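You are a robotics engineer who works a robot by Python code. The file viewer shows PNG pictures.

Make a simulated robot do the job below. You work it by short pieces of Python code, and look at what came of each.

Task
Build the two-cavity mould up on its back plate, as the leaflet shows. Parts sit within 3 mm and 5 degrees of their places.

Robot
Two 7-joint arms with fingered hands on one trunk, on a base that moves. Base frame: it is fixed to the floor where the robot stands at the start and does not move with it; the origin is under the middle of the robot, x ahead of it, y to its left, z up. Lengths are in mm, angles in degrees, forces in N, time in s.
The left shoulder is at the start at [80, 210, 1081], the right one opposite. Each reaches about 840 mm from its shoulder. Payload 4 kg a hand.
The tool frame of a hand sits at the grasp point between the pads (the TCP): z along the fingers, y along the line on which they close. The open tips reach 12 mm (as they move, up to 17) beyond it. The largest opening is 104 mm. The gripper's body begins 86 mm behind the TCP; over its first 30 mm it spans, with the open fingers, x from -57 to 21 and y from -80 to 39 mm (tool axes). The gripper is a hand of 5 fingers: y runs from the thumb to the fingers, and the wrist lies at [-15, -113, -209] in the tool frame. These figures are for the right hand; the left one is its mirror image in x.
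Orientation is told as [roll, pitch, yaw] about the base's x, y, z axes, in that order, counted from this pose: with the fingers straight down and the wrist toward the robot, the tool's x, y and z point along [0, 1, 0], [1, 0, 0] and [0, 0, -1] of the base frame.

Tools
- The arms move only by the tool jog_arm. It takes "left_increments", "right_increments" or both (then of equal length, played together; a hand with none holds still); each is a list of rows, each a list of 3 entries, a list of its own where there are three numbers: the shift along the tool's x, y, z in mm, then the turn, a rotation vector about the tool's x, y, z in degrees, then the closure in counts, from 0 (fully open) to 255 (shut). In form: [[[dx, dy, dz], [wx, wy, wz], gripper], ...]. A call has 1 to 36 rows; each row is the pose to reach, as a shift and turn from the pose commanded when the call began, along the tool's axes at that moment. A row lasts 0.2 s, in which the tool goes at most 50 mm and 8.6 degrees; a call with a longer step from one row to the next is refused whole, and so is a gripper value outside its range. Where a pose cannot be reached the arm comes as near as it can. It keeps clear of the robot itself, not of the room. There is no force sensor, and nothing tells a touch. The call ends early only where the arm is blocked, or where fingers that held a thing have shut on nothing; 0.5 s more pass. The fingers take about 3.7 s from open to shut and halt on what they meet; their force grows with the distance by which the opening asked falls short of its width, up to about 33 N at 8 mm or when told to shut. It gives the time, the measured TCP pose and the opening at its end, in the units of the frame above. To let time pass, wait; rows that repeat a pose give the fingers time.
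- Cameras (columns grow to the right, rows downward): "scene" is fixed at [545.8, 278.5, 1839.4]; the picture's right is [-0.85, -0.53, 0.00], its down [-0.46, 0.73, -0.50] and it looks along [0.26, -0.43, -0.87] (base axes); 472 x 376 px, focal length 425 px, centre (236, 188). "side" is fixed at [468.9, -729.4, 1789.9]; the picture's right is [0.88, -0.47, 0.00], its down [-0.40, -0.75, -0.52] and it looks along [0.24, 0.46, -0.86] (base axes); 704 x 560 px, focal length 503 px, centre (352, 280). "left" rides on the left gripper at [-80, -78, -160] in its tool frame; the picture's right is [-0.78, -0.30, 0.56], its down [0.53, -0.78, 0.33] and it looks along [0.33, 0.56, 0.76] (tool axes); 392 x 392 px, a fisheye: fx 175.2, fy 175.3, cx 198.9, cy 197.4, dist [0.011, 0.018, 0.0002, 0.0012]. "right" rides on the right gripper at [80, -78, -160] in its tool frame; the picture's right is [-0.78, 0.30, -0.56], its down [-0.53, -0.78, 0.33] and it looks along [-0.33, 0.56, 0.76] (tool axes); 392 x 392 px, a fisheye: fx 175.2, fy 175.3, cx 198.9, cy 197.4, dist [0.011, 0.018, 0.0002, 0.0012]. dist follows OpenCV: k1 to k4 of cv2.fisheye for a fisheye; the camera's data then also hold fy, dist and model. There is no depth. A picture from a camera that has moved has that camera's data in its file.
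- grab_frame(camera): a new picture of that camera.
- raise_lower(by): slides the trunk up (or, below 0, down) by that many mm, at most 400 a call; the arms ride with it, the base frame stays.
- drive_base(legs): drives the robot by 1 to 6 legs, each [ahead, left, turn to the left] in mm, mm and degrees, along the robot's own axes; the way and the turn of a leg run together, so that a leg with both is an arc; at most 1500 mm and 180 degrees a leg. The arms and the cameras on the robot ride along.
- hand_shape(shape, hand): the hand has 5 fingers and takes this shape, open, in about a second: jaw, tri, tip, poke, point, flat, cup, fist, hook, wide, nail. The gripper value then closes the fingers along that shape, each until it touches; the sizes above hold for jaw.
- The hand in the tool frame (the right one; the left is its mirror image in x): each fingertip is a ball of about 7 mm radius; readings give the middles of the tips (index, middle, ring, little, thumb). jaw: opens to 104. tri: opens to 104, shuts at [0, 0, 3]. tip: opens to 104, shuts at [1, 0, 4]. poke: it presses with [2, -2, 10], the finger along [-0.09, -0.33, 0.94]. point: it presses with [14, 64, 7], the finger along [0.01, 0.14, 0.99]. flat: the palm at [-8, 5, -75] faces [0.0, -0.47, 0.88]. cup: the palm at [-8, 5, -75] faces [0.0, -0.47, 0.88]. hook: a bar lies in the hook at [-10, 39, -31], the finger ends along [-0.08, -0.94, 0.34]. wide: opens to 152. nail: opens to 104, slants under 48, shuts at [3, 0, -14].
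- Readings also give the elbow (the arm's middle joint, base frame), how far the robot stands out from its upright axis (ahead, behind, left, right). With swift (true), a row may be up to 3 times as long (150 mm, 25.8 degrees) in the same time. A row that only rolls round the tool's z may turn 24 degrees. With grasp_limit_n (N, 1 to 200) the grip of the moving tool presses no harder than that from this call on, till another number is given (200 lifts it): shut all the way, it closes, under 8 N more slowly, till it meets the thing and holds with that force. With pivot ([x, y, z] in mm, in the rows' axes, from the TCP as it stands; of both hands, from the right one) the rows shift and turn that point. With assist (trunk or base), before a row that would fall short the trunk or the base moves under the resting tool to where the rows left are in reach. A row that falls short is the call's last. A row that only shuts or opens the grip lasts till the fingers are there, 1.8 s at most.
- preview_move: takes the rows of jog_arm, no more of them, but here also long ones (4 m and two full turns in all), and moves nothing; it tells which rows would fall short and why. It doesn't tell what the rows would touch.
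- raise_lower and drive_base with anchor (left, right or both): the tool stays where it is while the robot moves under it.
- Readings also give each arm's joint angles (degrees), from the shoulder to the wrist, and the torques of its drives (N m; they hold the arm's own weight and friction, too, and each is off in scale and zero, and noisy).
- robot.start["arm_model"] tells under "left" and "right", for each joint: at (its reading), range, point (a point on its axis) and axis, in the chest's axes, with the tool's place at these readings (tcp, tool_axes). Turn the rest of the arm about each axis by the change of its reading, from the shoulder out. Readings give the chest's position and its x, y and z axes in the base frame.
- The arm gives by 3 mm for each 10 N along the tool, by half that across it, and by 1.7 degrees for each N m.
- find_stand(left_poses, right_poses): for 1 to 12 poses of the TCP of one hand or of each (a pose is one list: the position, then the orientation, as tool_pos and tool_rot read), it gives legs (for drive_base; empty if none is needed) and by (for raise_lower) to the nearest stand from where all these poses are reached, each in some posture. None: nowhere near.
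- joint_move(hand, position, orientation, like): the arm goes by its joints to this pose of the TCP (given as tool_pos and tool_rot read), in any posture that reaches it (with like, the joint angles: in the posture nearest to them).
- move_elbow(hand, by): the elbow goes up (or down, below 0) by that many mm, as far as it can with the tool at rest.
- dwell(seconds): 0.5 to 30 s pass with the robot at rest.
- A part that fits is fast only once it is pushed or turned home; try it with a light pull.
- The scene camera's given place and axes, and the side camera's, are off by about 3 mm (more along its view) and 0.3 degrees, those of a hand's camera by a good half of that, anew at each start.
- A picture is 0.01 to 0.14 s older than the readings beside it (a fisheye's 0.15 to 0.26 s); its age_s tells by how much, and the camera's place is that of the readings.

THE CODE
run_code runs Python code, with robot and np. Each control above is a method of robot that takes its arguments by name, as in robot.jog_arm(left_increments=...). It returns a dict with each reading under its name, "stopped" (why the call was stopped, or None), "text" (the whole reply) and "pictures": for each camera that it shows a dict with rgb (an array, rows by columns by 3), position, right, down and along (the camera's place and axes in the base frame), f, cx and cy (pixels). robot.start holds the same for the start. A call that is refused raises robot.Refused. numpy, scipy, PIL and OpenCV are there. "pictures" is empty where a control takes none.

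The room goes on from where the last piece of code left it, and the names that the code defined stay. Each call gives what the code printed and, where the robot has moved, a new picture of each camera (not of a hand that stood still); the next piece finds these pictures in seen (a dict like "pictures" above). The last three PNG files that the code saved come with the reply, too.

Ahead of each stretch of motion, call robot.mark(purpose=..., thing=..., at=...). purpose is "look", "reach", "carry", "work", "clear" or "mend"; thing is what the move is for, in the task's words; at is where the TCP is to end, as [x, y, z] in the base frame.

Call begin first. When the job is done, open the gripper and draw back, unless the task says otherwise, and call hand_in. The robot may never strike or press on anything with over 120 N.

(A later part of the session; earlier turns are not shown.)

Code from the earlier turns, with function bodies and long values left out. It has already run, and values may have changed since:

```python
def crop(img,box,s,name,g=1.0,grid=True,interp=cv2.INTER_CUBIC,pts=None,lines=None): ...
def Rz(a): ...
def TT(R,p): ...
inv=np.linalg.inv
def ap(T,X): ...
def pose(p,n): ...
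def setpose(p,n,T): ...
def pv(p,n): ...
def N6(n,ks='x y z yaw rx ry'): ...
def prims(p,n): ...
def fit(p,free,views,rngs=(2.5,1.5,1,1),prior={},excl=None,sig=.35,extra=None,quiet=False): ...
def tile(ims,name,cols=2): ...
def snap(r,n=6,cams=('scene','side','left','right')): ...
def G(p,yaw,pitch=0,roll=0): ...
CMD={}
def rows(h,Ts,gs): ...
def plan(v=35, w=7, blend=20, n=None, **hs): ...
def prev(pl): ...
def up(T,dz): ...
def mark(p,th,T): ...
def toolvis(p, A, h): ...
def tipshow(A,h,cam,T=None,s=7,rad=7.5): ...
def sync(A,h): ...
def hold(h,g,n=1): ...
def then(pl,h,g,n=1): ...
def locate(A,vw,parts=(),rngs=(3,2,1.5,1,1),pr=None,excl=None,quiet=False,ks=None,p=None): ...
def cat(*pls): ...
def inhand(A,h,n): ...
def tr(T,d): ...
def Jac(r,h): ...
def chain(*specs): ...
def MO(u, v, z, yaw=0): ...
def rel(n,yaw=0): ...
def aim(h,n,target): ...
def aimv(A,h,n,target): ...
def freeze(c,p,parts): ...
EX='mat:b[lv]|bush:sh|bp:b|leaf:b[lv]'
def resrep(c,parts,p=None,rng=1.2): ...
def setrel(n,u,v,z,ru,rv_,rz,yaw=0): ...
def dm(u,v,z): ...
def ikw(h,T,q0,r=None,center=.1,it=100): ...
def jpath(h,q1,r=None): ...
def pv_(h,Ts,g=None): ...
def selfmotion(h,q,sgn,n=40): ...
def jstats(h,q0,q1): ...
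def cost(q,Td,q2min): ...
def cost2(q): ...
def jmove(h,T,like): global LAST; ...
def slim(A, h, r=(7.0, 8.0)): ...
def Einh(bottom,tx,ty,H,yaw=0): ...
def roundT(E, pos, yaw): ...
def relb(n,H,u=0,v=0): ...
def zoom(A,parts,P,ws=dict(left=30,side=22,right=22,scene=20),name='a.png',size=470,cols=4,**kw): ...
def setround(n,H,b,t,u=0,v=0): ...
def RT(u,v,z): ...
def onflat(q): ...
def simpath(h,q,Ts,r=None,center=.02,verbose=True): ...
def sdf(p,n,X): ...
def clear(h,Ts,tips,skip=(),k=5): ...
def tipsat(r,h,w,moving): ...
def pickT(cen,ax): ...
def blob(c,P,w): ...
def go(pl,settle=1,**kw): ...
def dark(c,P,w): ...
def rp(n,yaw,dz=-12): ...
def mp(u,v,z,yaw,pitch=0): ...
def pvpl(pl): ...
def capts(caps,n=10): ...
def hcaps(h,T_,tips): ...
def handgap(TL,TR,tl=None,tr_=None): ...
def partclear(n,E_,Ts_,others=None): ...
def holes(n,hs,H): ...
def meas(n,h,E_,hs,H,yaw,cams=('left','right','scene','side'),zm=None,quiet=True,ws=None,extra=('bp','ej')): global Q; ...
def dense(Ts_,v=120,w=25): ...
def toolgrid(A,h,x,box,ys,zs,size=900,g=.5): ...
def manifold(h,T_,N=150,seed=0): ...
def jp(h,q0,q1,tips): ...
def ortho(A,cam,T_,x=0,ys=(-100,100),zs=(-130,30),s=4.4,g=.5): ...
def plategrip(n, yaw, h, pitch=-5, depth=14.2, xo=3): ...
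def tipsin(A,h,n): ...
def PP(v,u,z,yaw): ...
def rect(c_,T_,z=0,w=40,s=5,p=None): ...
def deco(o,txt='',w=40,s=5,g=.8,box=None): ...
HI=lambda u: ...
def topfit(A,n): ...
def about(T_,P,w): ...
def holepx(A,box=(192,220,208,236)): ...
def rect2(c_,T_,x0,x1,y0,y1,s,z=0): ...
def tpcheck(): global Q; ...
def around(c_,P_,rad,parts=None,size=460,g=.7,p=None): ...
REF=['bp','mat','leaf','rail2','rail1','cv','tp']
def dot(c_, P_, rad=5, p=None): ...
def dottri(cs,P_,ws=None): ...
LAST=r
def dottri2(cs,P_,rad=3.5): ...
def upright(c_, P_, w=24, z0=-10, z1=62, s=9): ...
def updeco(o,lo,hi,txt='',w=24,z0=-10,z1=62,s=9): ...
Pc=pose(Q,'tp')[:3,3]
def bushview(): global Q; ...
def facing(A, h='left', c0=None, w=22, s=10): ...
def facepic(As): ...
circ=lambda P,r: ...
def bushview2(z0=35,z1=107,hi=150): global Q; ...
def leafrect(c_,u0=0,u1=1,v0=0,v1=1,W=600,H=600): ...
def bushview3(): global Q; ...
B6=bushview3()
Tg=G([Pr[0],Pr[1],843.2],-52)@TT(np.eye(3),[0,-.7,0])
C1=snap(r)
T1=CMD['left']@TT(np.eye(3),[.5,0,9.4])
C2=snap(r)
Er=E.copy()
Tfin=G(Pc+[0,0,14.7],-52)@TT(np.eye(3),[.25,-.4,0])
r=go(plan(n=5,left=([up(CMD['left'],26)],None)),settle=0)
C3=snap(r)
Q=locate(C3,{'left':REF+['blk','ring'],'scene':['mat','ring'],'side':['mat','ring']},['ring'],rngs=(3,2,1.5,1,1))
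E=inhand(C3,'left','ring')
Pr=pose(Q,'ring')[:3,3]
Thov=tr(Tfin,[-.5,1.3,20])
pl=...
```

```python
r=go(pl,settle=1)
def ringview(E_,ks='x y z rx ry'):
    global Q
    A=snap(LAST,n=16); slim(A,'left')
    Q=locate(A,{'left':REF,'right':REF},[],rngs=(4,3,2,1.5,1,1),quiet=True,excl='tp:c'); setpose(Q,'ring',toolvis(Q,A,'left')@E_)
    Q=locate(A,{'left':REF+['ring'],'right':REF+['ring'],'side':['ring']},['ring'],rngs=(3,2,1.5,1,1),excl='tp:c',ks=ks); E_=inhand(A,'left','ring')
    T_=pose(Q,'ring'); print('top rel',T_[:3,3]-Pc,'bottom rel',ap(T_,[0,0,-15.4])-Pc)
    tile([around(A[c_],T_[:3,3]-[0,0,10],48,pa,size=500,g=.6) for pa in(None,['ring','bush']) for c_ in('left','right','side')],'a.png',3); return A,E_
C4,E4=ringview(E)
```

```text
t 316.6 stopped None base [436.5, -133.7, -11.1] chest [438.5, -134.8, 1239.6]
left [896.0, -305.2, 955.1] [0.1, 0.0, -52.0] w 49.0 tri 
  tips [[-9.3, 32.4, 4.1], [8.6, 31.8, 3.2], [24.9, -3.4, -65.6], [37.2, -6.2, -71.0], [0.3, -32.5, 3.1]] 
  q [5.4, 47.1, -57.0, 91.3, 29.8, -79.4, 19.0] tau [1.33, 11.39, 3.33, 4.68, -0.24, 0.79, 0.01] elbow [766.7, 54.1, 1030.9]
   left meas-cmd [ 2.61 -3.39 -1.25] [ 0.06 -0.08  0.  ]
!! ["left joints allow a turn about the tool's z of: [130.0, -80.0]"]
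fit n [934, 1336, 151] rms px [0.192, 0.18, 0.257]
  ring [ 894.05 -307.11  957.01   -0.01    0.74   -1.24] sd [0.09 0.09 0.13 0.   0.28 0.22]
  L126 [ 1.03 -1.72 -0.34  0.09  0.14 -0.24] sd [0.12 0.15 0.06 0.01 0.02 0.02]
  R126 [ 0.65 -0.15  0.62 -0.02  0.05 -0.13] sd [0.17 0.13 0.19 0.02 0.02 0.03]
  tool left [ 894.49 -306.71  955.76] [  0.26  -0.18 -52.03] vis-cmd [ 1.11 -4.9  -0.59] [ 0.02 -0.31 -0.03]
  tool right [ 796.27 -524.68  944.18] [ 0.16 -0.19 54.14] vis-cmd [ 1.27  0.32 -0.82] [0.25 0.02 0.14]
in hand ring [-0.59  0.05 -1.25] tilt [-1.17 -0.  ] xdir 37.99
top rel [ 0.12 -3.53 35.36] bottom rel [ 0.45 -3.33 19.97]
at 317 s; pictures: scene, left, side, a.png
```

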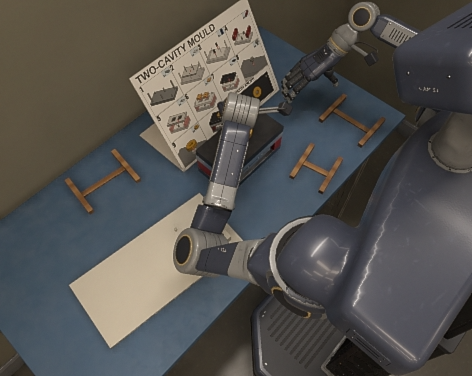

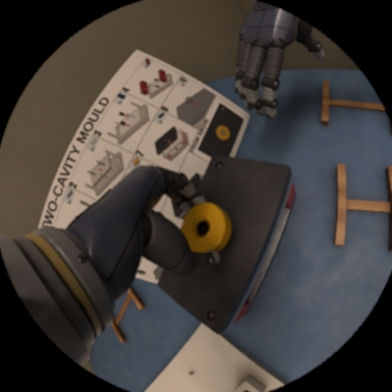

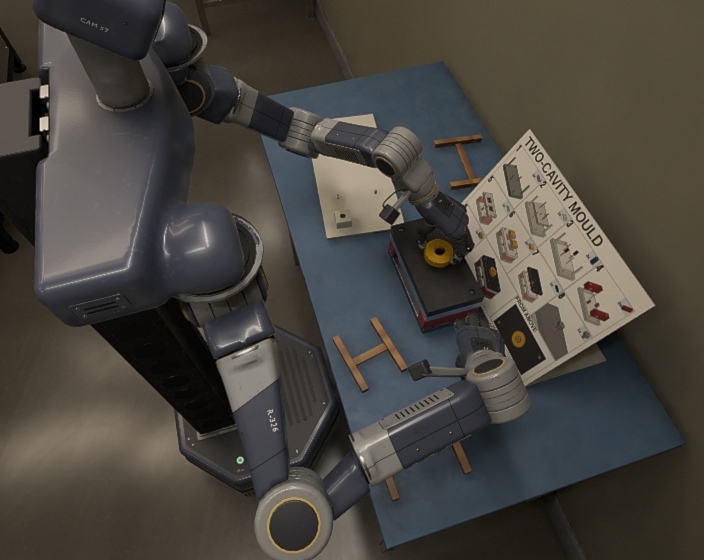

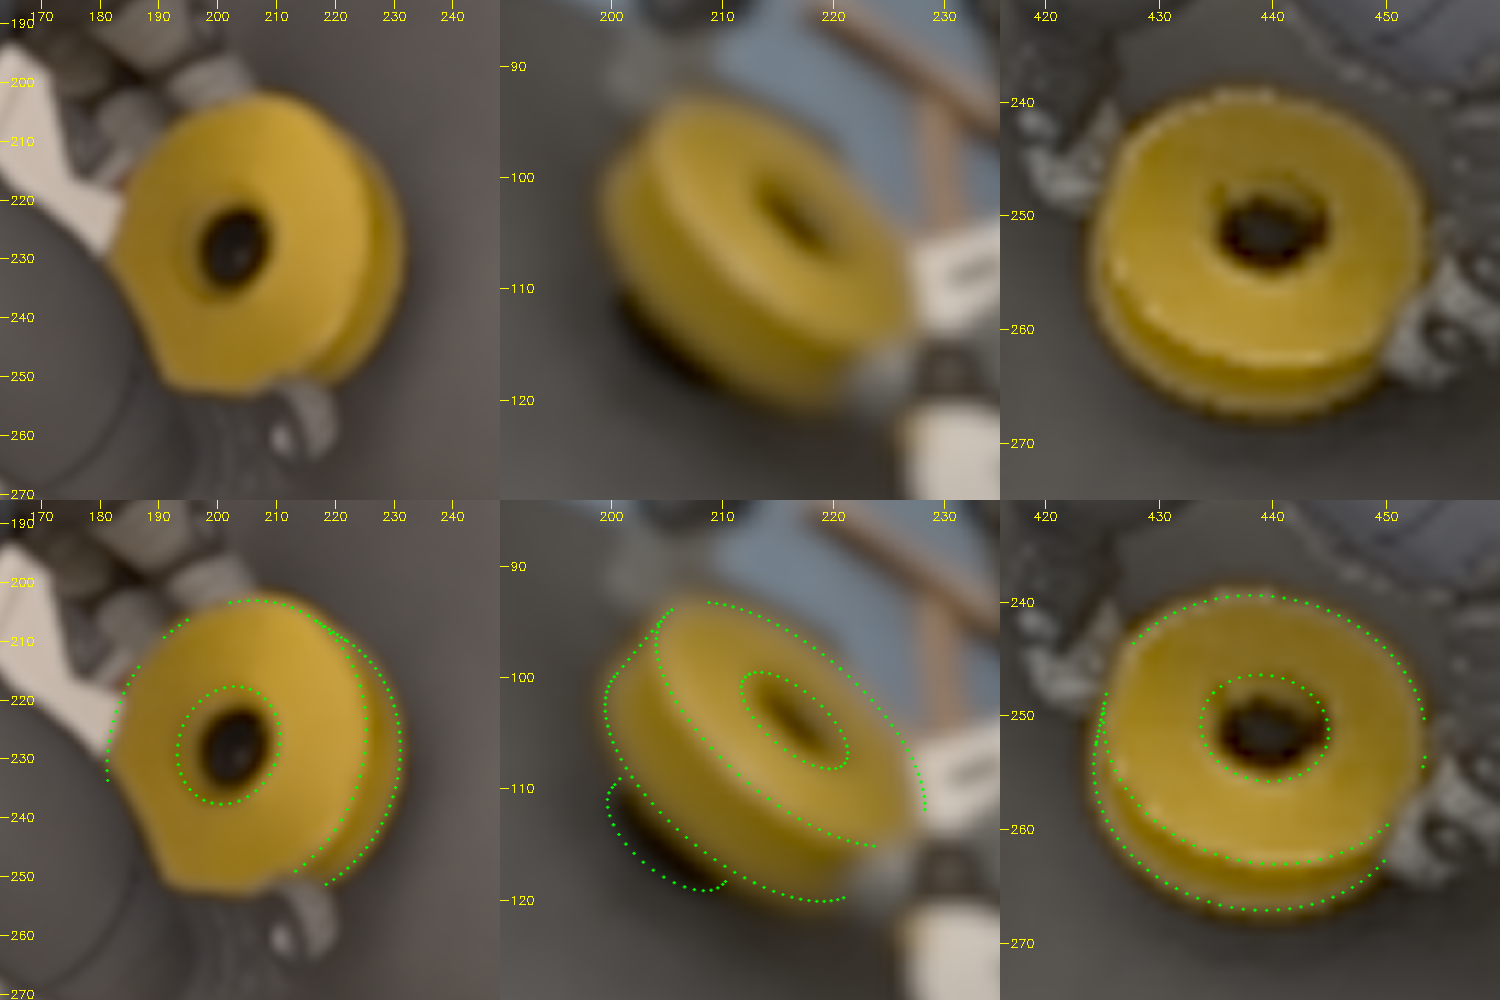

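```python
for S in (C1,C2,C3):
    X=dottri2([S['scene'],S['side'],B6['left']],Pc+[0,0,12]); print(X-Pc)
q=fit(Q,N6('ring','x y z rx ry')+['ring_H','ring_r'],[(C4[c],['ring']) for c in('left','right','side')],rngs=(2,1.5,1,1),prior={**{k:3 for k in N6('ring','x y z rx ry')},'ring_H':3,'ring_r':3},excl=EX+'|ring:h',quiet=False)
print(pv(q,'ring'),q['ring_H'],q['ring_r']); T_=pose(q,'ring'); print(T_[:3,3]-Pc,ap(T_,[0,0,-q['ring_H']])-Pc)
```

```text
dot [ 894.15 -304.04  933.56] res [0.55, 0.25, 0.28]
[ 0.22 -0.45 11.91]
dot [ 894.16 -304.04  933.55] res [0.55, 0.25, 0.28]
[ 0.22 -0.45 11.9 ]
dot [ 894.15 -304.04  933.56] res [0.57, 0.24, 0.29]
[ 0.21 -0.45 11.91]
fit n [85, 116, 118] rms px [0.255, 0.193, 0.206]
[ 894.23 -307.09  956.65   -0.01    0.64   -0.79] 14.674609930422436 28.582183273830708
[ 0.29 -3.51 35.  ] [ 0.49 -3.34 20.33]
at 317 s; pictures: none, as the robot has not moved
```

```python
T1=tr(CMD['left'],[-.1,1.7,-4.5])
r=go(plan(n=4,left=([T1],None)),settle=1)
C5,E5=ringview(E4)
```

```text
t 317.9 stopped None base [436.5, -133.7, -11.1] chest [438.6, -134.7, 1239.6]
left [894.8, -301.2, 952.0] [0.1, 0.0, -52.0] w 49.1 tri 
  tips [[-8.5, 32.1, 3.7], [8.9, 31.0, 4.0], [24.9, -3.4, -65.6], [37.2, -6.2, -71.0], [-0.9, -33.0, 2.8]] 
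  q [6.4, 46.1, -57.3, 91.8, 29.5, -79.1, 18.4] tau [0.87, 10.81, 3.23, 4.73, -0.25, 0.77, 0.1] elbow [765.0, 57.0, 1026.6]
   left meas-cmd [ 1.51 -1.09  0.15] [ 0.06 -0.08  0.  ]
!! ["left joints allow a turn about the tool's z of: [130.0, -70.0]"]
fit n [1053, 1331, 151] rms px [0.208, 0.181, 0.276]
  ring [ 893.71 -302.79  952.97    0.01    0.2    -1.38] sd [0.09 0.09 0.13 0.   0.27 0.24]
  L127 [ 1.2  -1.29 -0.1   0.14 -0.03 -0.21] sd [0.12 0.15 0.06 0.01 0.02 0.02]
  R127 [ 0.53 -0.05  0.59 -0.02  0.05 -0.13] sd [0.17 0.13 0.19 0.02 0.02 0.03]
  tool left [ 894.64 -302.15  951.61] [  0.25  -0.16 -52.01] vis-cmd [ 1.36 -2.04 -0.24] [ 0.02 -0.3  -0.01]
  tool right [ 796.26 -524.66  944.2 ] [ 0.16 -0.19 54.15] vis-cmd [ 1.26  0.34 -0.8 ] [0.25 0.02 0.15]
in hand ring [-1.12 -0.07 -1.36] tilt [-0.96 -0.53] xdir 37.99
top rel [-0.22  0.8  31.32] bottom rel [ 0.15  0.85 15.92]
at 318 s; pictures: scene, left, side, a.png
```

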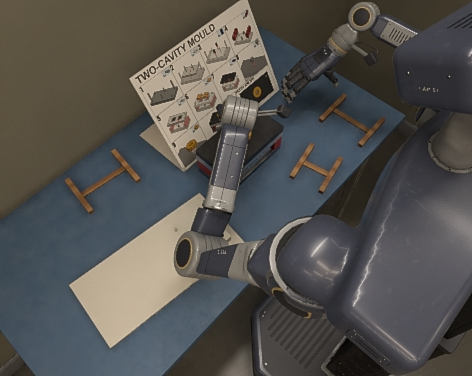

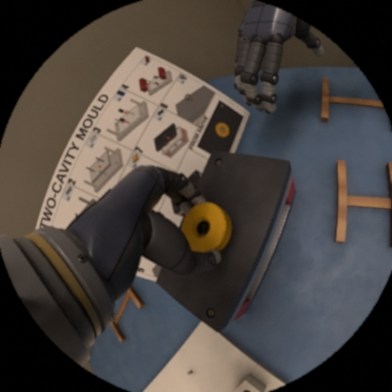

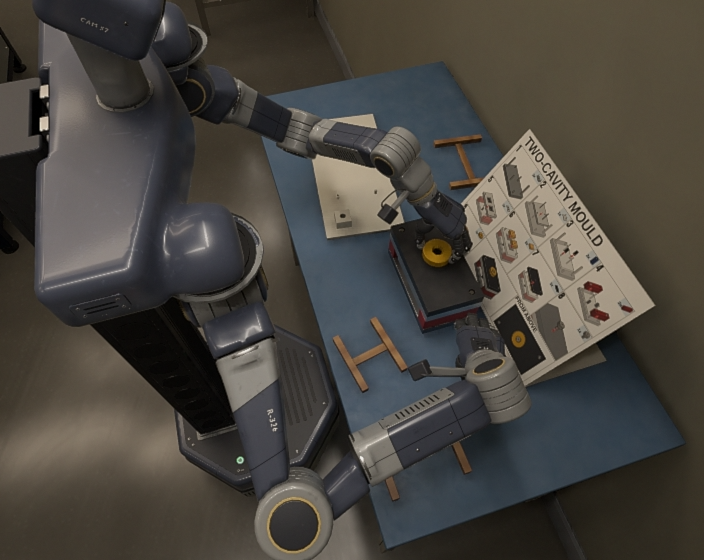

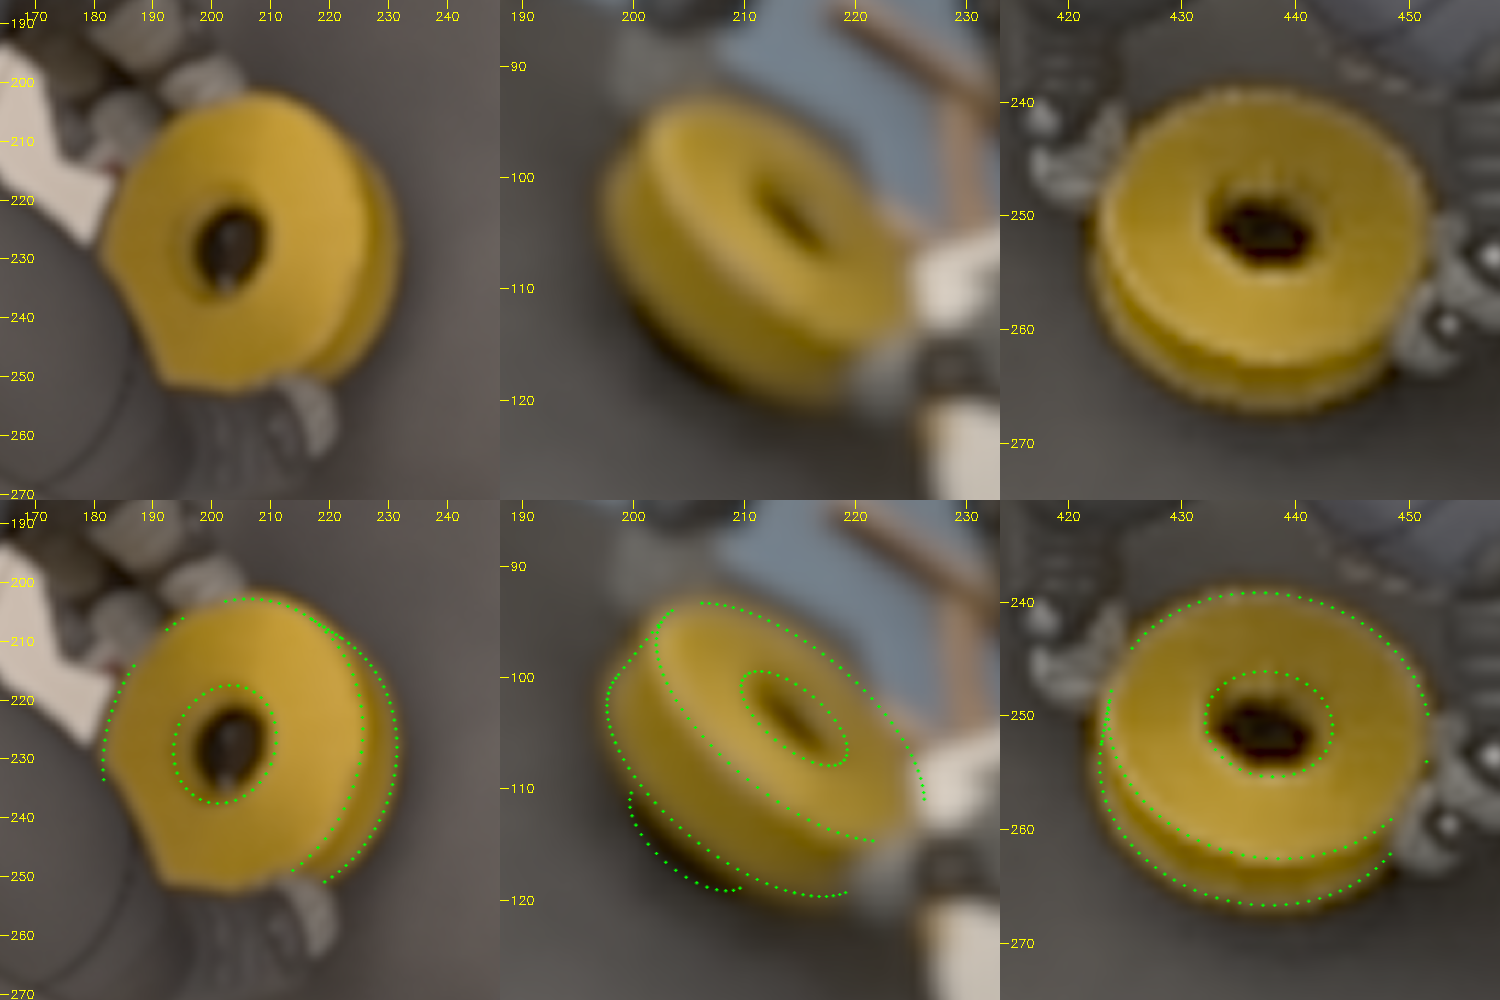

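```python
T1=tr(CMD['left'],[.15,-.9,-2]); T2=tr(CMD['left'],[.15,-.9,-6])
r=go(plan(n=5,blend=0,left=([T1,T2],None)),settle=0)
C6,E6=ringview(E5)
```

```text
t 319.2 stopped None base [436.5, -133.7, -11.1] chest [438.5, -134.8, 1239.6]
left [895.1, -301.9, 945.5] [0.1, 0.0, -52.0] w 49.1 tri 
  tips [[-8.5, 32.1, 3.7], [8.9, 31.0, 4.0], [24.9, -3.4, -65.6], [37.2, -6.2, -71.0], [-0.9, -33.0, 2.8]] 
  q [6.4, 45.5, -57.6, 91.5, 29.0, -78.3, 18.2] tau [0.26, 11.87, 3.52, 4.42, -0.16, 0.89, -0.01] elbow [759.7, 58.1, 1023.6]
   left meas-cmd [ 1.66 -0.89 -0.35] [ 0.06 -0.08  0.  ]
!! ["left joints allow a turn about the tool's z of: [130.0, -80.0]"]
fit n [1085, 1342, 158] rms px [0.216, 0.177, 0.248]
  ring [ 893.03 -302.99  948.14   -0.      0.19   -1.33] sd [0.09 0.09 0.13 0.   0.27 0.23]
  L128 [ 1.91  0.57 -1.9   0.07  0.12 -0.21] sd [0.12 0.14 0.06 0.01 0.02 0.02]
  R128 [ 0.51 -0.18  0.64 -0.02  0.06 -0.12] sd [0.17 0.13 0.19 0.02 0.02 0.03]
  tool left [ 893.74 -302.35  946.91] [  0.27  -0.17 -52.01] vis-cmd [ 0.31 -1.33  1.06] [ 0.03 -0.32 -0.01]
  tool right [ 796.31 -524.62  944.13] [ 0.15 -0.2  54.15] vis-cmd [ 1.31  0.38 -0.87] [0.25 0.   0.15]
in hand ring [-0.96  0.07 -1.24] tilt [-0.9 -0.5] xdir 37.99
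top rel [-0.91  0.59 26.49] bottom rel [-0.55  0.64 11.1 ]
at 319 s; pictures: scene, left, side, a.png
```

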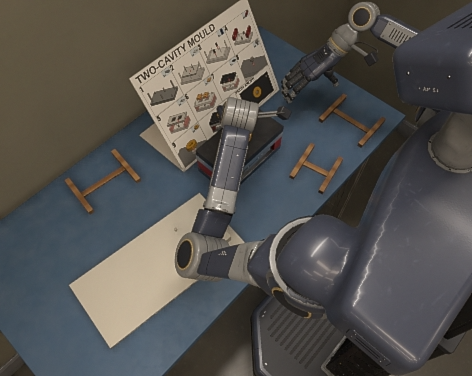

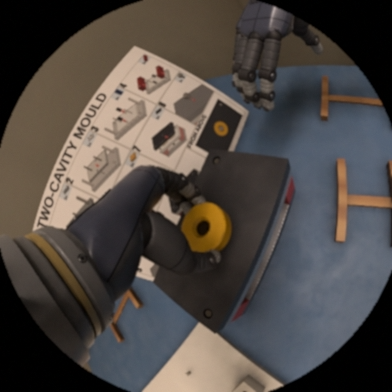

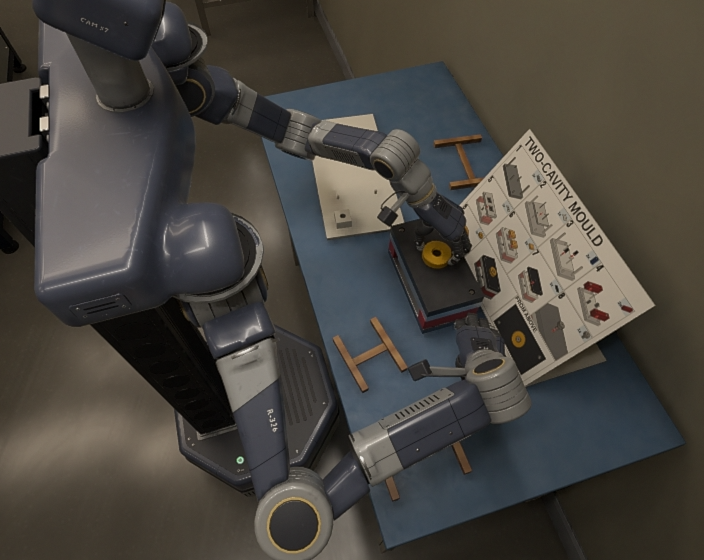

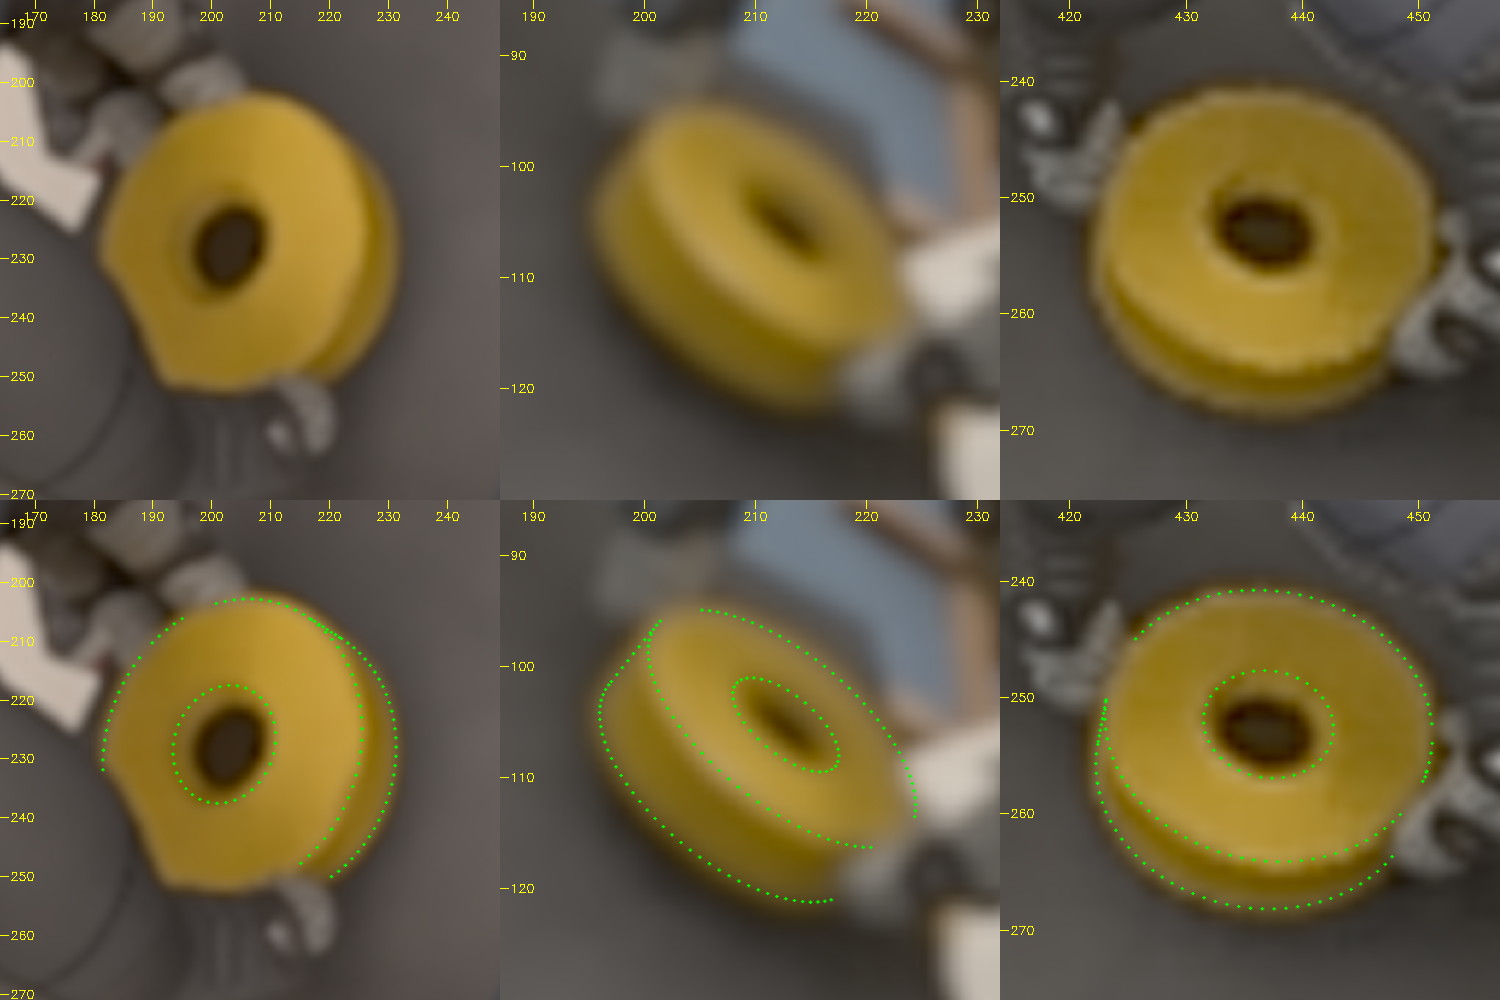

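```python
T1=tr(CMD['left'],[.45,-.7,-1.2]); T2=tr(CMD['left'],[.45,-.7,-4.5])
r=go(plan(n=4,blend=0,left=([T1,T2],None)),settle=0)
C7,E7=ringview(E6)
```

```text
t 320.2 stopped None base [436.5, -133.7, -11.1] chest [438.5, -134.8, 1239.6]
left [894.2, -303.2, 943.0] [0.1, 0.0, -52.0] w 48.5 tri 
  tips [[-8.5, 32.1, 3.7], [9.3, 32.1, 3.8], [24.9, -3.4, -65.6], [37.2, -6.2, -71.0], [1.0, -33.0, 3.3]] 
  q [6.3, 45.2, -57.8, 91.0, 28.7, -77.8, 18.2] tau [0.49, 10.89, 3.49, 4.46, -0.21, 0.98, 0.02] elbow [762.3, 55.9, 1022.9]
   left meas-cmd [ 0.31 -1.49  1.65] [ 0.06 -0.08  0.  ]
!! ["left joints allow a turn about the tool's z of: [130.0, -80.0]"]
fit n [1073, 1335, 150] rms px [0.208, 0.186, 0.285]
  ring [ 893.45 -304.53  944.86   -0.01    0.24   -0.96] sd [0.09 0.09 0.13 0.   0.28 0.23]
  L129 [ 1.84 -1.06 -1.69  0.08  0.13 -0.2 ] sd [0.12 0.14 0.06 0.01 0.02 0.02]
  R129 [ 0.68 -0.13  0.65 -0.02  0.05 -0.14] sd [0.17 0.13 0.2  0.02 0.02 0.03]
  tool left [ 894.24 -303.85  943.47] [  0.26  -0.14 -52.01] vis-cmd [ 0.36 -2.14  2.12] [ 0.05 -0.29 -0.01]
  tool right [ 796.31 -524.7   944.17] [ 0.16 -0.19 54.15] vis-cmd [ 1.31  0.3  -0.83] [0.25 0.02 0.15]
in hand ring [-1.04  0.05 -1.39] tilt [-0.64 -0.26] xdir 38.0
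top rel [-0.48 -0.94 23.21] bottom rel [-0.23 -0.88  7.81]
at 320 s; pictures: scene, left, side, a.png
```

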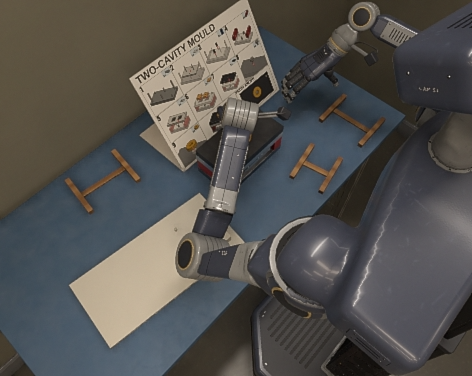

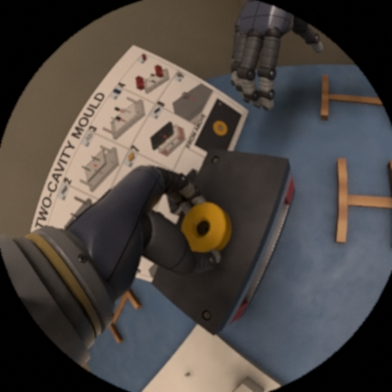

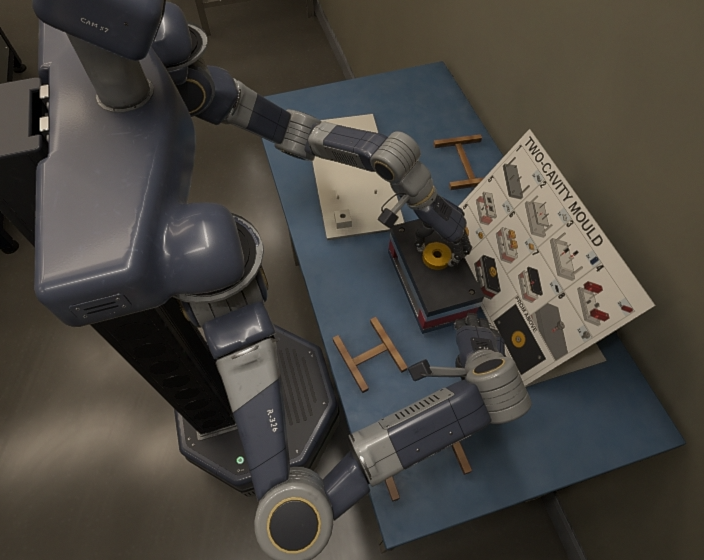

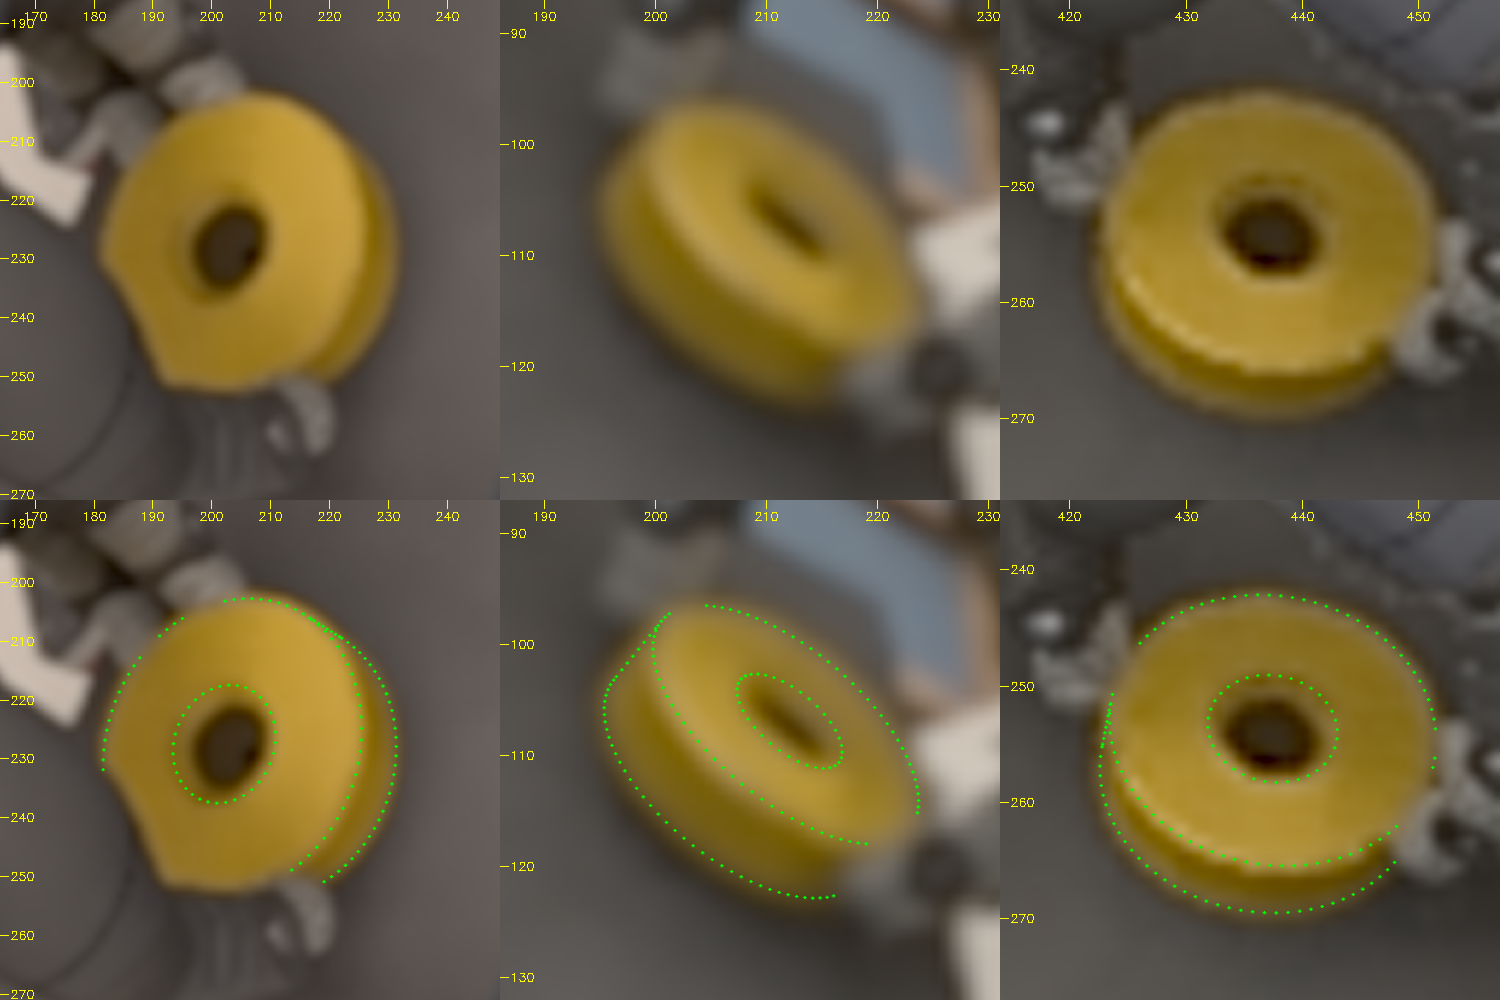

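```python
T1=tr(CMD['left'],[.2,.1,-6.2])
r=go(plan(n=5,left=([T1],None)),settle=1)
C8,E8=ringview(E7)
```

```text
t 321.6 stopped None base [436.5, -133.7, -11.1] chest [438.5, -134.8, 1239.6]
left [894.8, -303.4, 935.4] [0.1, 0.0, -52.0] w 48.9 tri 
  tips [[-8.5, 32.1, 3.7], [9.3, 32.1, 3.8], [24.9, -3.4, -65.6], [37.2, -6.2, -71.0], [-0.1, -32.7, 2.8]] 
  q [6.5, 44.3, -58.2, 90.7, 28.1, -76.8, 17.9] tau [0.7, 11.04, 3.21, 4.83, -0.17, 0.86, 0.07] elbow [756.0, 59.2, 1015.5]
   left meas-cmd [ 0.71 -1.79  0.25] [ 0.06 -0.08  0.  ]
!! ["left joints allow a turn about the tool's z of: [130.0, -80.0]"]
fit n [1068, 1342, 153] rms px [0.215, 0.176, 0.205]
  ring [ 893.77 -304.24  936.73   -0.05    0.42   -0.98] sd [0.1  0.09 0.13 0.   0.28 0.23]
  L130 [ 1.59 -1.71 -0.09 -0.02  0.11 -0.13] sd [0.11 0.14 0.06 0.01 0.02 0.02]
  R130 [ 0.87 -0.05  0.67 -0.01  0.05 -0.16] sd [0.17 0.13 0.19 0.02 0.02 0.03]
  tool left [ 893.86 -304.    935.55] [  0.22  -0.14 -52.05] vis-cmd [-0.22 -2.39  0.4 ] [ 0.03 -0.26 -0.05]
  tool right [ 796.4  -524.8   944.28] [ 0.18 -0.18 54.15] vis-cmd [ 1.4   0.2  -0.72] [0.25 0.04 0.15]
in hand ring [-0.22  0.13 -1.19] tilt [-0.81 -0.14] xdir 38.01
top rel [-0.17 -0.66 15.08] bottom rel [ 0.1  -0.54 -0.32]
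at 322 s; pictures: scene, left, side, a.png
```

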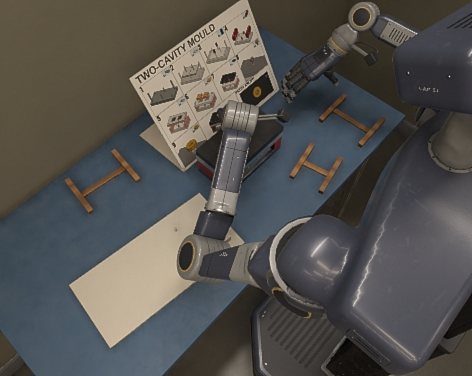

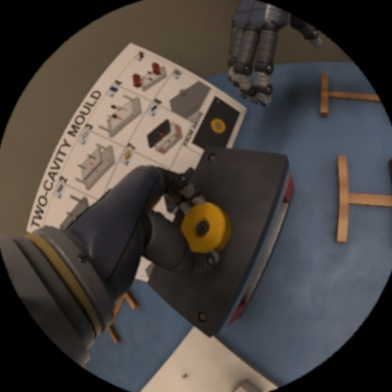

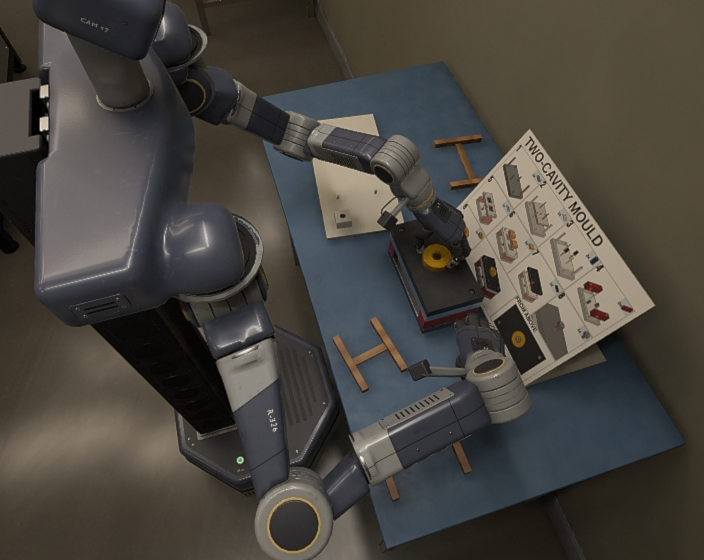

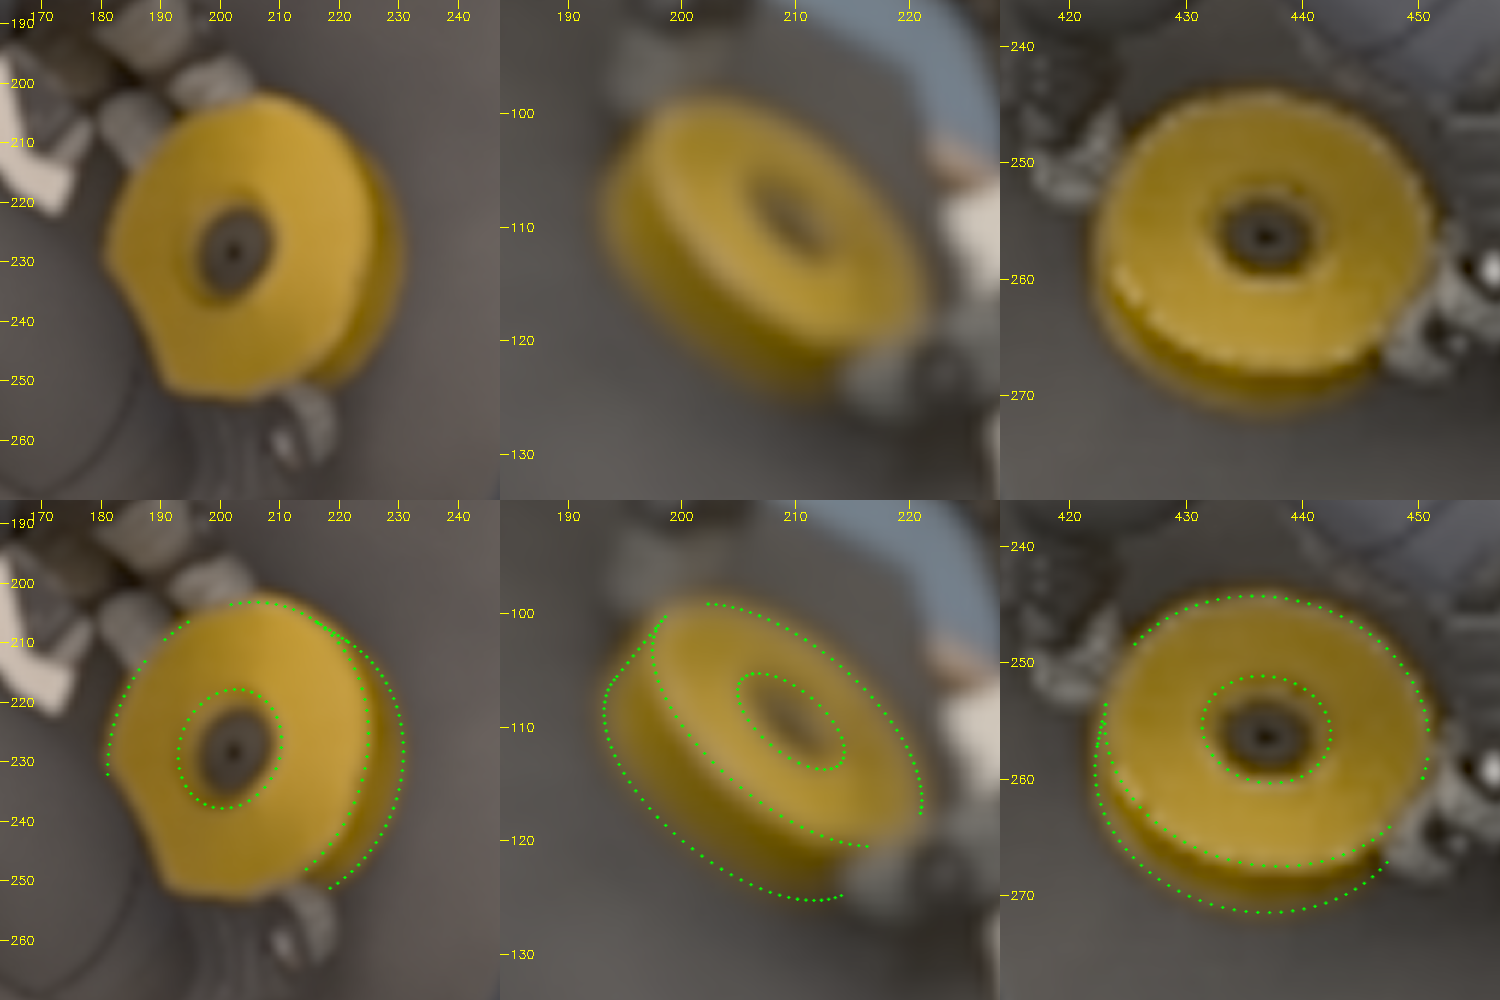

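```python
Tl=G([830,-110,1040],-52); Tr=tr(CMD['right'],[-45,-45,60])
mark('clear','ring',Tl)
r=go({'left':([up(CMD['left'],0)],[84])},settle=0)
assert r['left_grip_width']>64
pl=plan(v=28,blend=25,left=([up(CMD['left'],65),Tl],[(0,84),(.3,76),(1,30)]),right=([Tr],None)); s=pvpl(pl); print(len(pl['left'][0]),s)
clear('left',pl['left'][0],LAST['left_fingertips']); clear('right',pl['right'][0],LAST['right_fingertips'])
assert s.startswith('every row')
r=go(pl,settle=1)
```

```text
t 323.1 stopped None base [436.5, -133.7, -11.1] chest [438.4, -134.7, 1239.6]
left [895.5, -303.5, 935.1] [0.1, 0.0, -52.0] w 72.5 tri 
  tips [[-8.8, 42.7, 3.6], [9.2, 41.8, 4.7], [24.7, -5.7, -56.6], [36.3, -7.6, -61.7], [0.1, -42.9, 3.6]] 
  q [6.5, 44.2, -58.2, 90.5, 28.0, -76.7, 17.9] tau [0.68, 10.99, 3.18, 4.47, -0.13, 0.79, 0.06] elbow [756.8, 56.7, 1018.1]
   left meas-cmd [ 1.41 -1.89 -0.05] [ 0.06 -0.08  0.  ]
!! ["left joints allow a turn about the tool's z of: [130.0, -80.0]"]
12 every row is in reach
ring/midD 4@0  ring/idxD 4@0  ring/thD 6@0  tp/thD 6@0  tp/midD 7@0

t 325.9 stopped None base [436.5, -133.7, -11.1] chest [438.7, -134.9, 1241.1]
left [830.7, -110.0, 1040.8] [0.1, -0.1, -52.1] w 90.2 tri 
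  tips [[-9.1, 53.5, 3.4], [8.0, 52.3, 3.6], [25.4, -6.4, -55.6], [36.3, -7.6, -61.7], [0.2, -53.9, 2.6]] 
  q [39.6, 42.9, -53.2, 128.2, 49.2, -104.4, 10.4] tau [0.67, 8.1, 2.28, 2.18, -0.01, 0.8, 0.04] elbow [719.1, 164.9, 1013.0]
right [750.9, -569.5, 1005.3] [0.0, -0.3, 53.9] w 132.8 wide 
  tips [[5.7, 73.9, -5.5], [-10.8, 73.8, -5.1], [-27.5, 74.4, -9.0], [-43.0, 70.0, -29.1], [-0.3, -74.6, -7.2]] 
  q [89.6, 72.1, -77.7, 92.9, 105.9, -85.9, -63.0] tau [-1.52, 10.25, 5.63, 0.85, 0.89, 0.34, -0.22] elbow [402.9, -630.1, 1145.2]
   left meas-cmd [ 0.7 -0.   0.8] [-0.02 -0.14 -0.1 ]
   right meas-cmd [0.9 0.5 0.3] [ 0.24 -0.18 -0.1 ]
!! ["left joints allow a turn about the tool's z of: [210.0, -120.0]", "right joints allow a turn about the tool's z of: [200.0, -130.0]"]
at 326 s; pictures: scene, right, left, side
```

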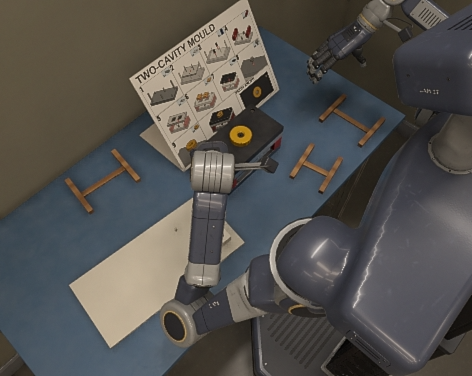

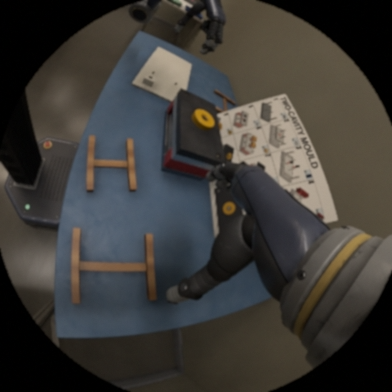

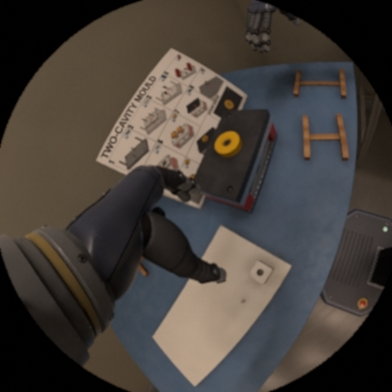

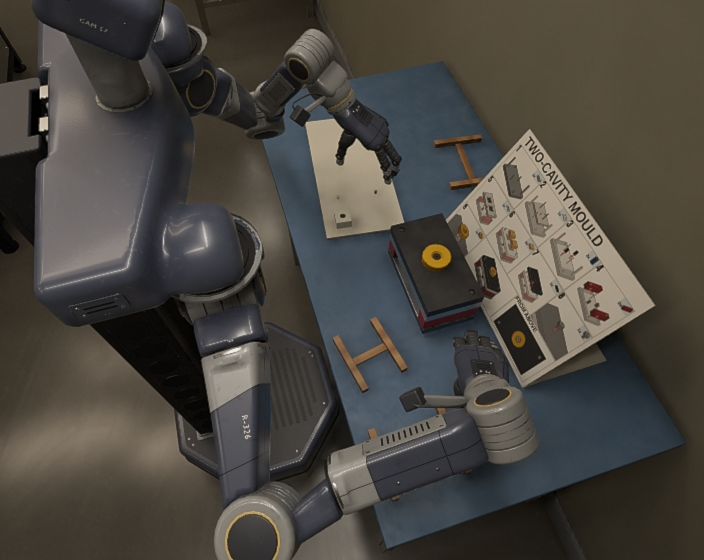

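```python
F=snap(LAST,n=16)
Q=locate(F,{'left':REF,'right':REF},[],rngs=(4,3,2,1.5,1,1),quiet=True,excl='tp:c')
Qf=locate(F,{'left':REF+['ring'],'right':REF+['ring'],'side':['bp','rail1','rail2','cv','tp','ring'],'scene':['bp','rail1','rail2','cv','tp','ring']},['ring','tp'],rngs=(3,2,1.5,1,1),excl='tp:c')
for n in ('tp','ring'):
    D=inv(pose(Qf,'bp'))@pose(Qf,n); print(n,D[:3,3],'lean',np.degrees(D[:2,2]),'yaw',np.degrees(np.arctan2(D[1,0],D[0,0])))
X=dottri2([F[c] for c in('left','side','scene')],Pc+[0,0,12]); print('bush',X-Pc)
tile([around(F[c_],Pc-[0,0,40],150,None,size=640,g=.6) for c_ in('left','right','side','scene')],'a.png',2)
s0=robot.start['pictures']
tile([crop(s0['scene']['rgb'],(0,0,472,376),1.9,None,.8,grid=False),crop(F['scene']['avg'],(0,0,472,376),1.9,None,.8,grid=False)],'b.png',2)
tile([crop(s0['side']['rgb'],(240,50,704,560),1.8,None,.8,grid=False),crop(F['side']['avg'],(240,50,704,560),1.8,None,.8,grid=False)],'c.png',2)
```

```text
fit n [1431, 1421, 956, 508] rms px [0.18, 0.143, 0.237, 0.209]
  ring [ 893.43 -304.55  936.77   -0.05   -0.23   -0.68] sd [0.09 0.08 0.11 0.   0.26 0.27]
  tp [ 894.02 -303.55  921.56   78.75    0.12    0.08] sd [0.07 0.07 0.12 0.04 0.08 0.05]
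  L131 [ 2.71 -0.52  1.4  -0.07  0.16 -0.2 ] sd [0.24 0.15 0.08 0.01 0.02 0.03]
  R131 [-0.36  0.39  0.44  0.   -0.06 -0.08] sd [0.25 0.19 0.22 0.02 0.02 0.03]
  tool left [ 830.37 -112.72 1040.27] [  0.24  -0.32 -51.97] vis-cmd [ 0.37 -2.72  0.27] [-0.1  -0.39  0.03]
  tool right [ 749.68 -569.64 1004.62] [ 0.06 -0.19 54.11] vis-cmd [-0.32  0.36 -0.38] [ 0.19 -0.07  0.11]
tp [-0.66  0.03 82.26] lean [ 0.08 -0.12] yaw -0.007741903633885545
ring [-1.75  0.41 97.47] lean [0.09 0.72] yaw -78.80158294979
dot [ 894.   -303.75  932.97] res [0.16, 0.18, 0.38]
bush [ 0.06 -0.16 11.32]
at 326 s; pictures: a.png, b.png, c.png
```

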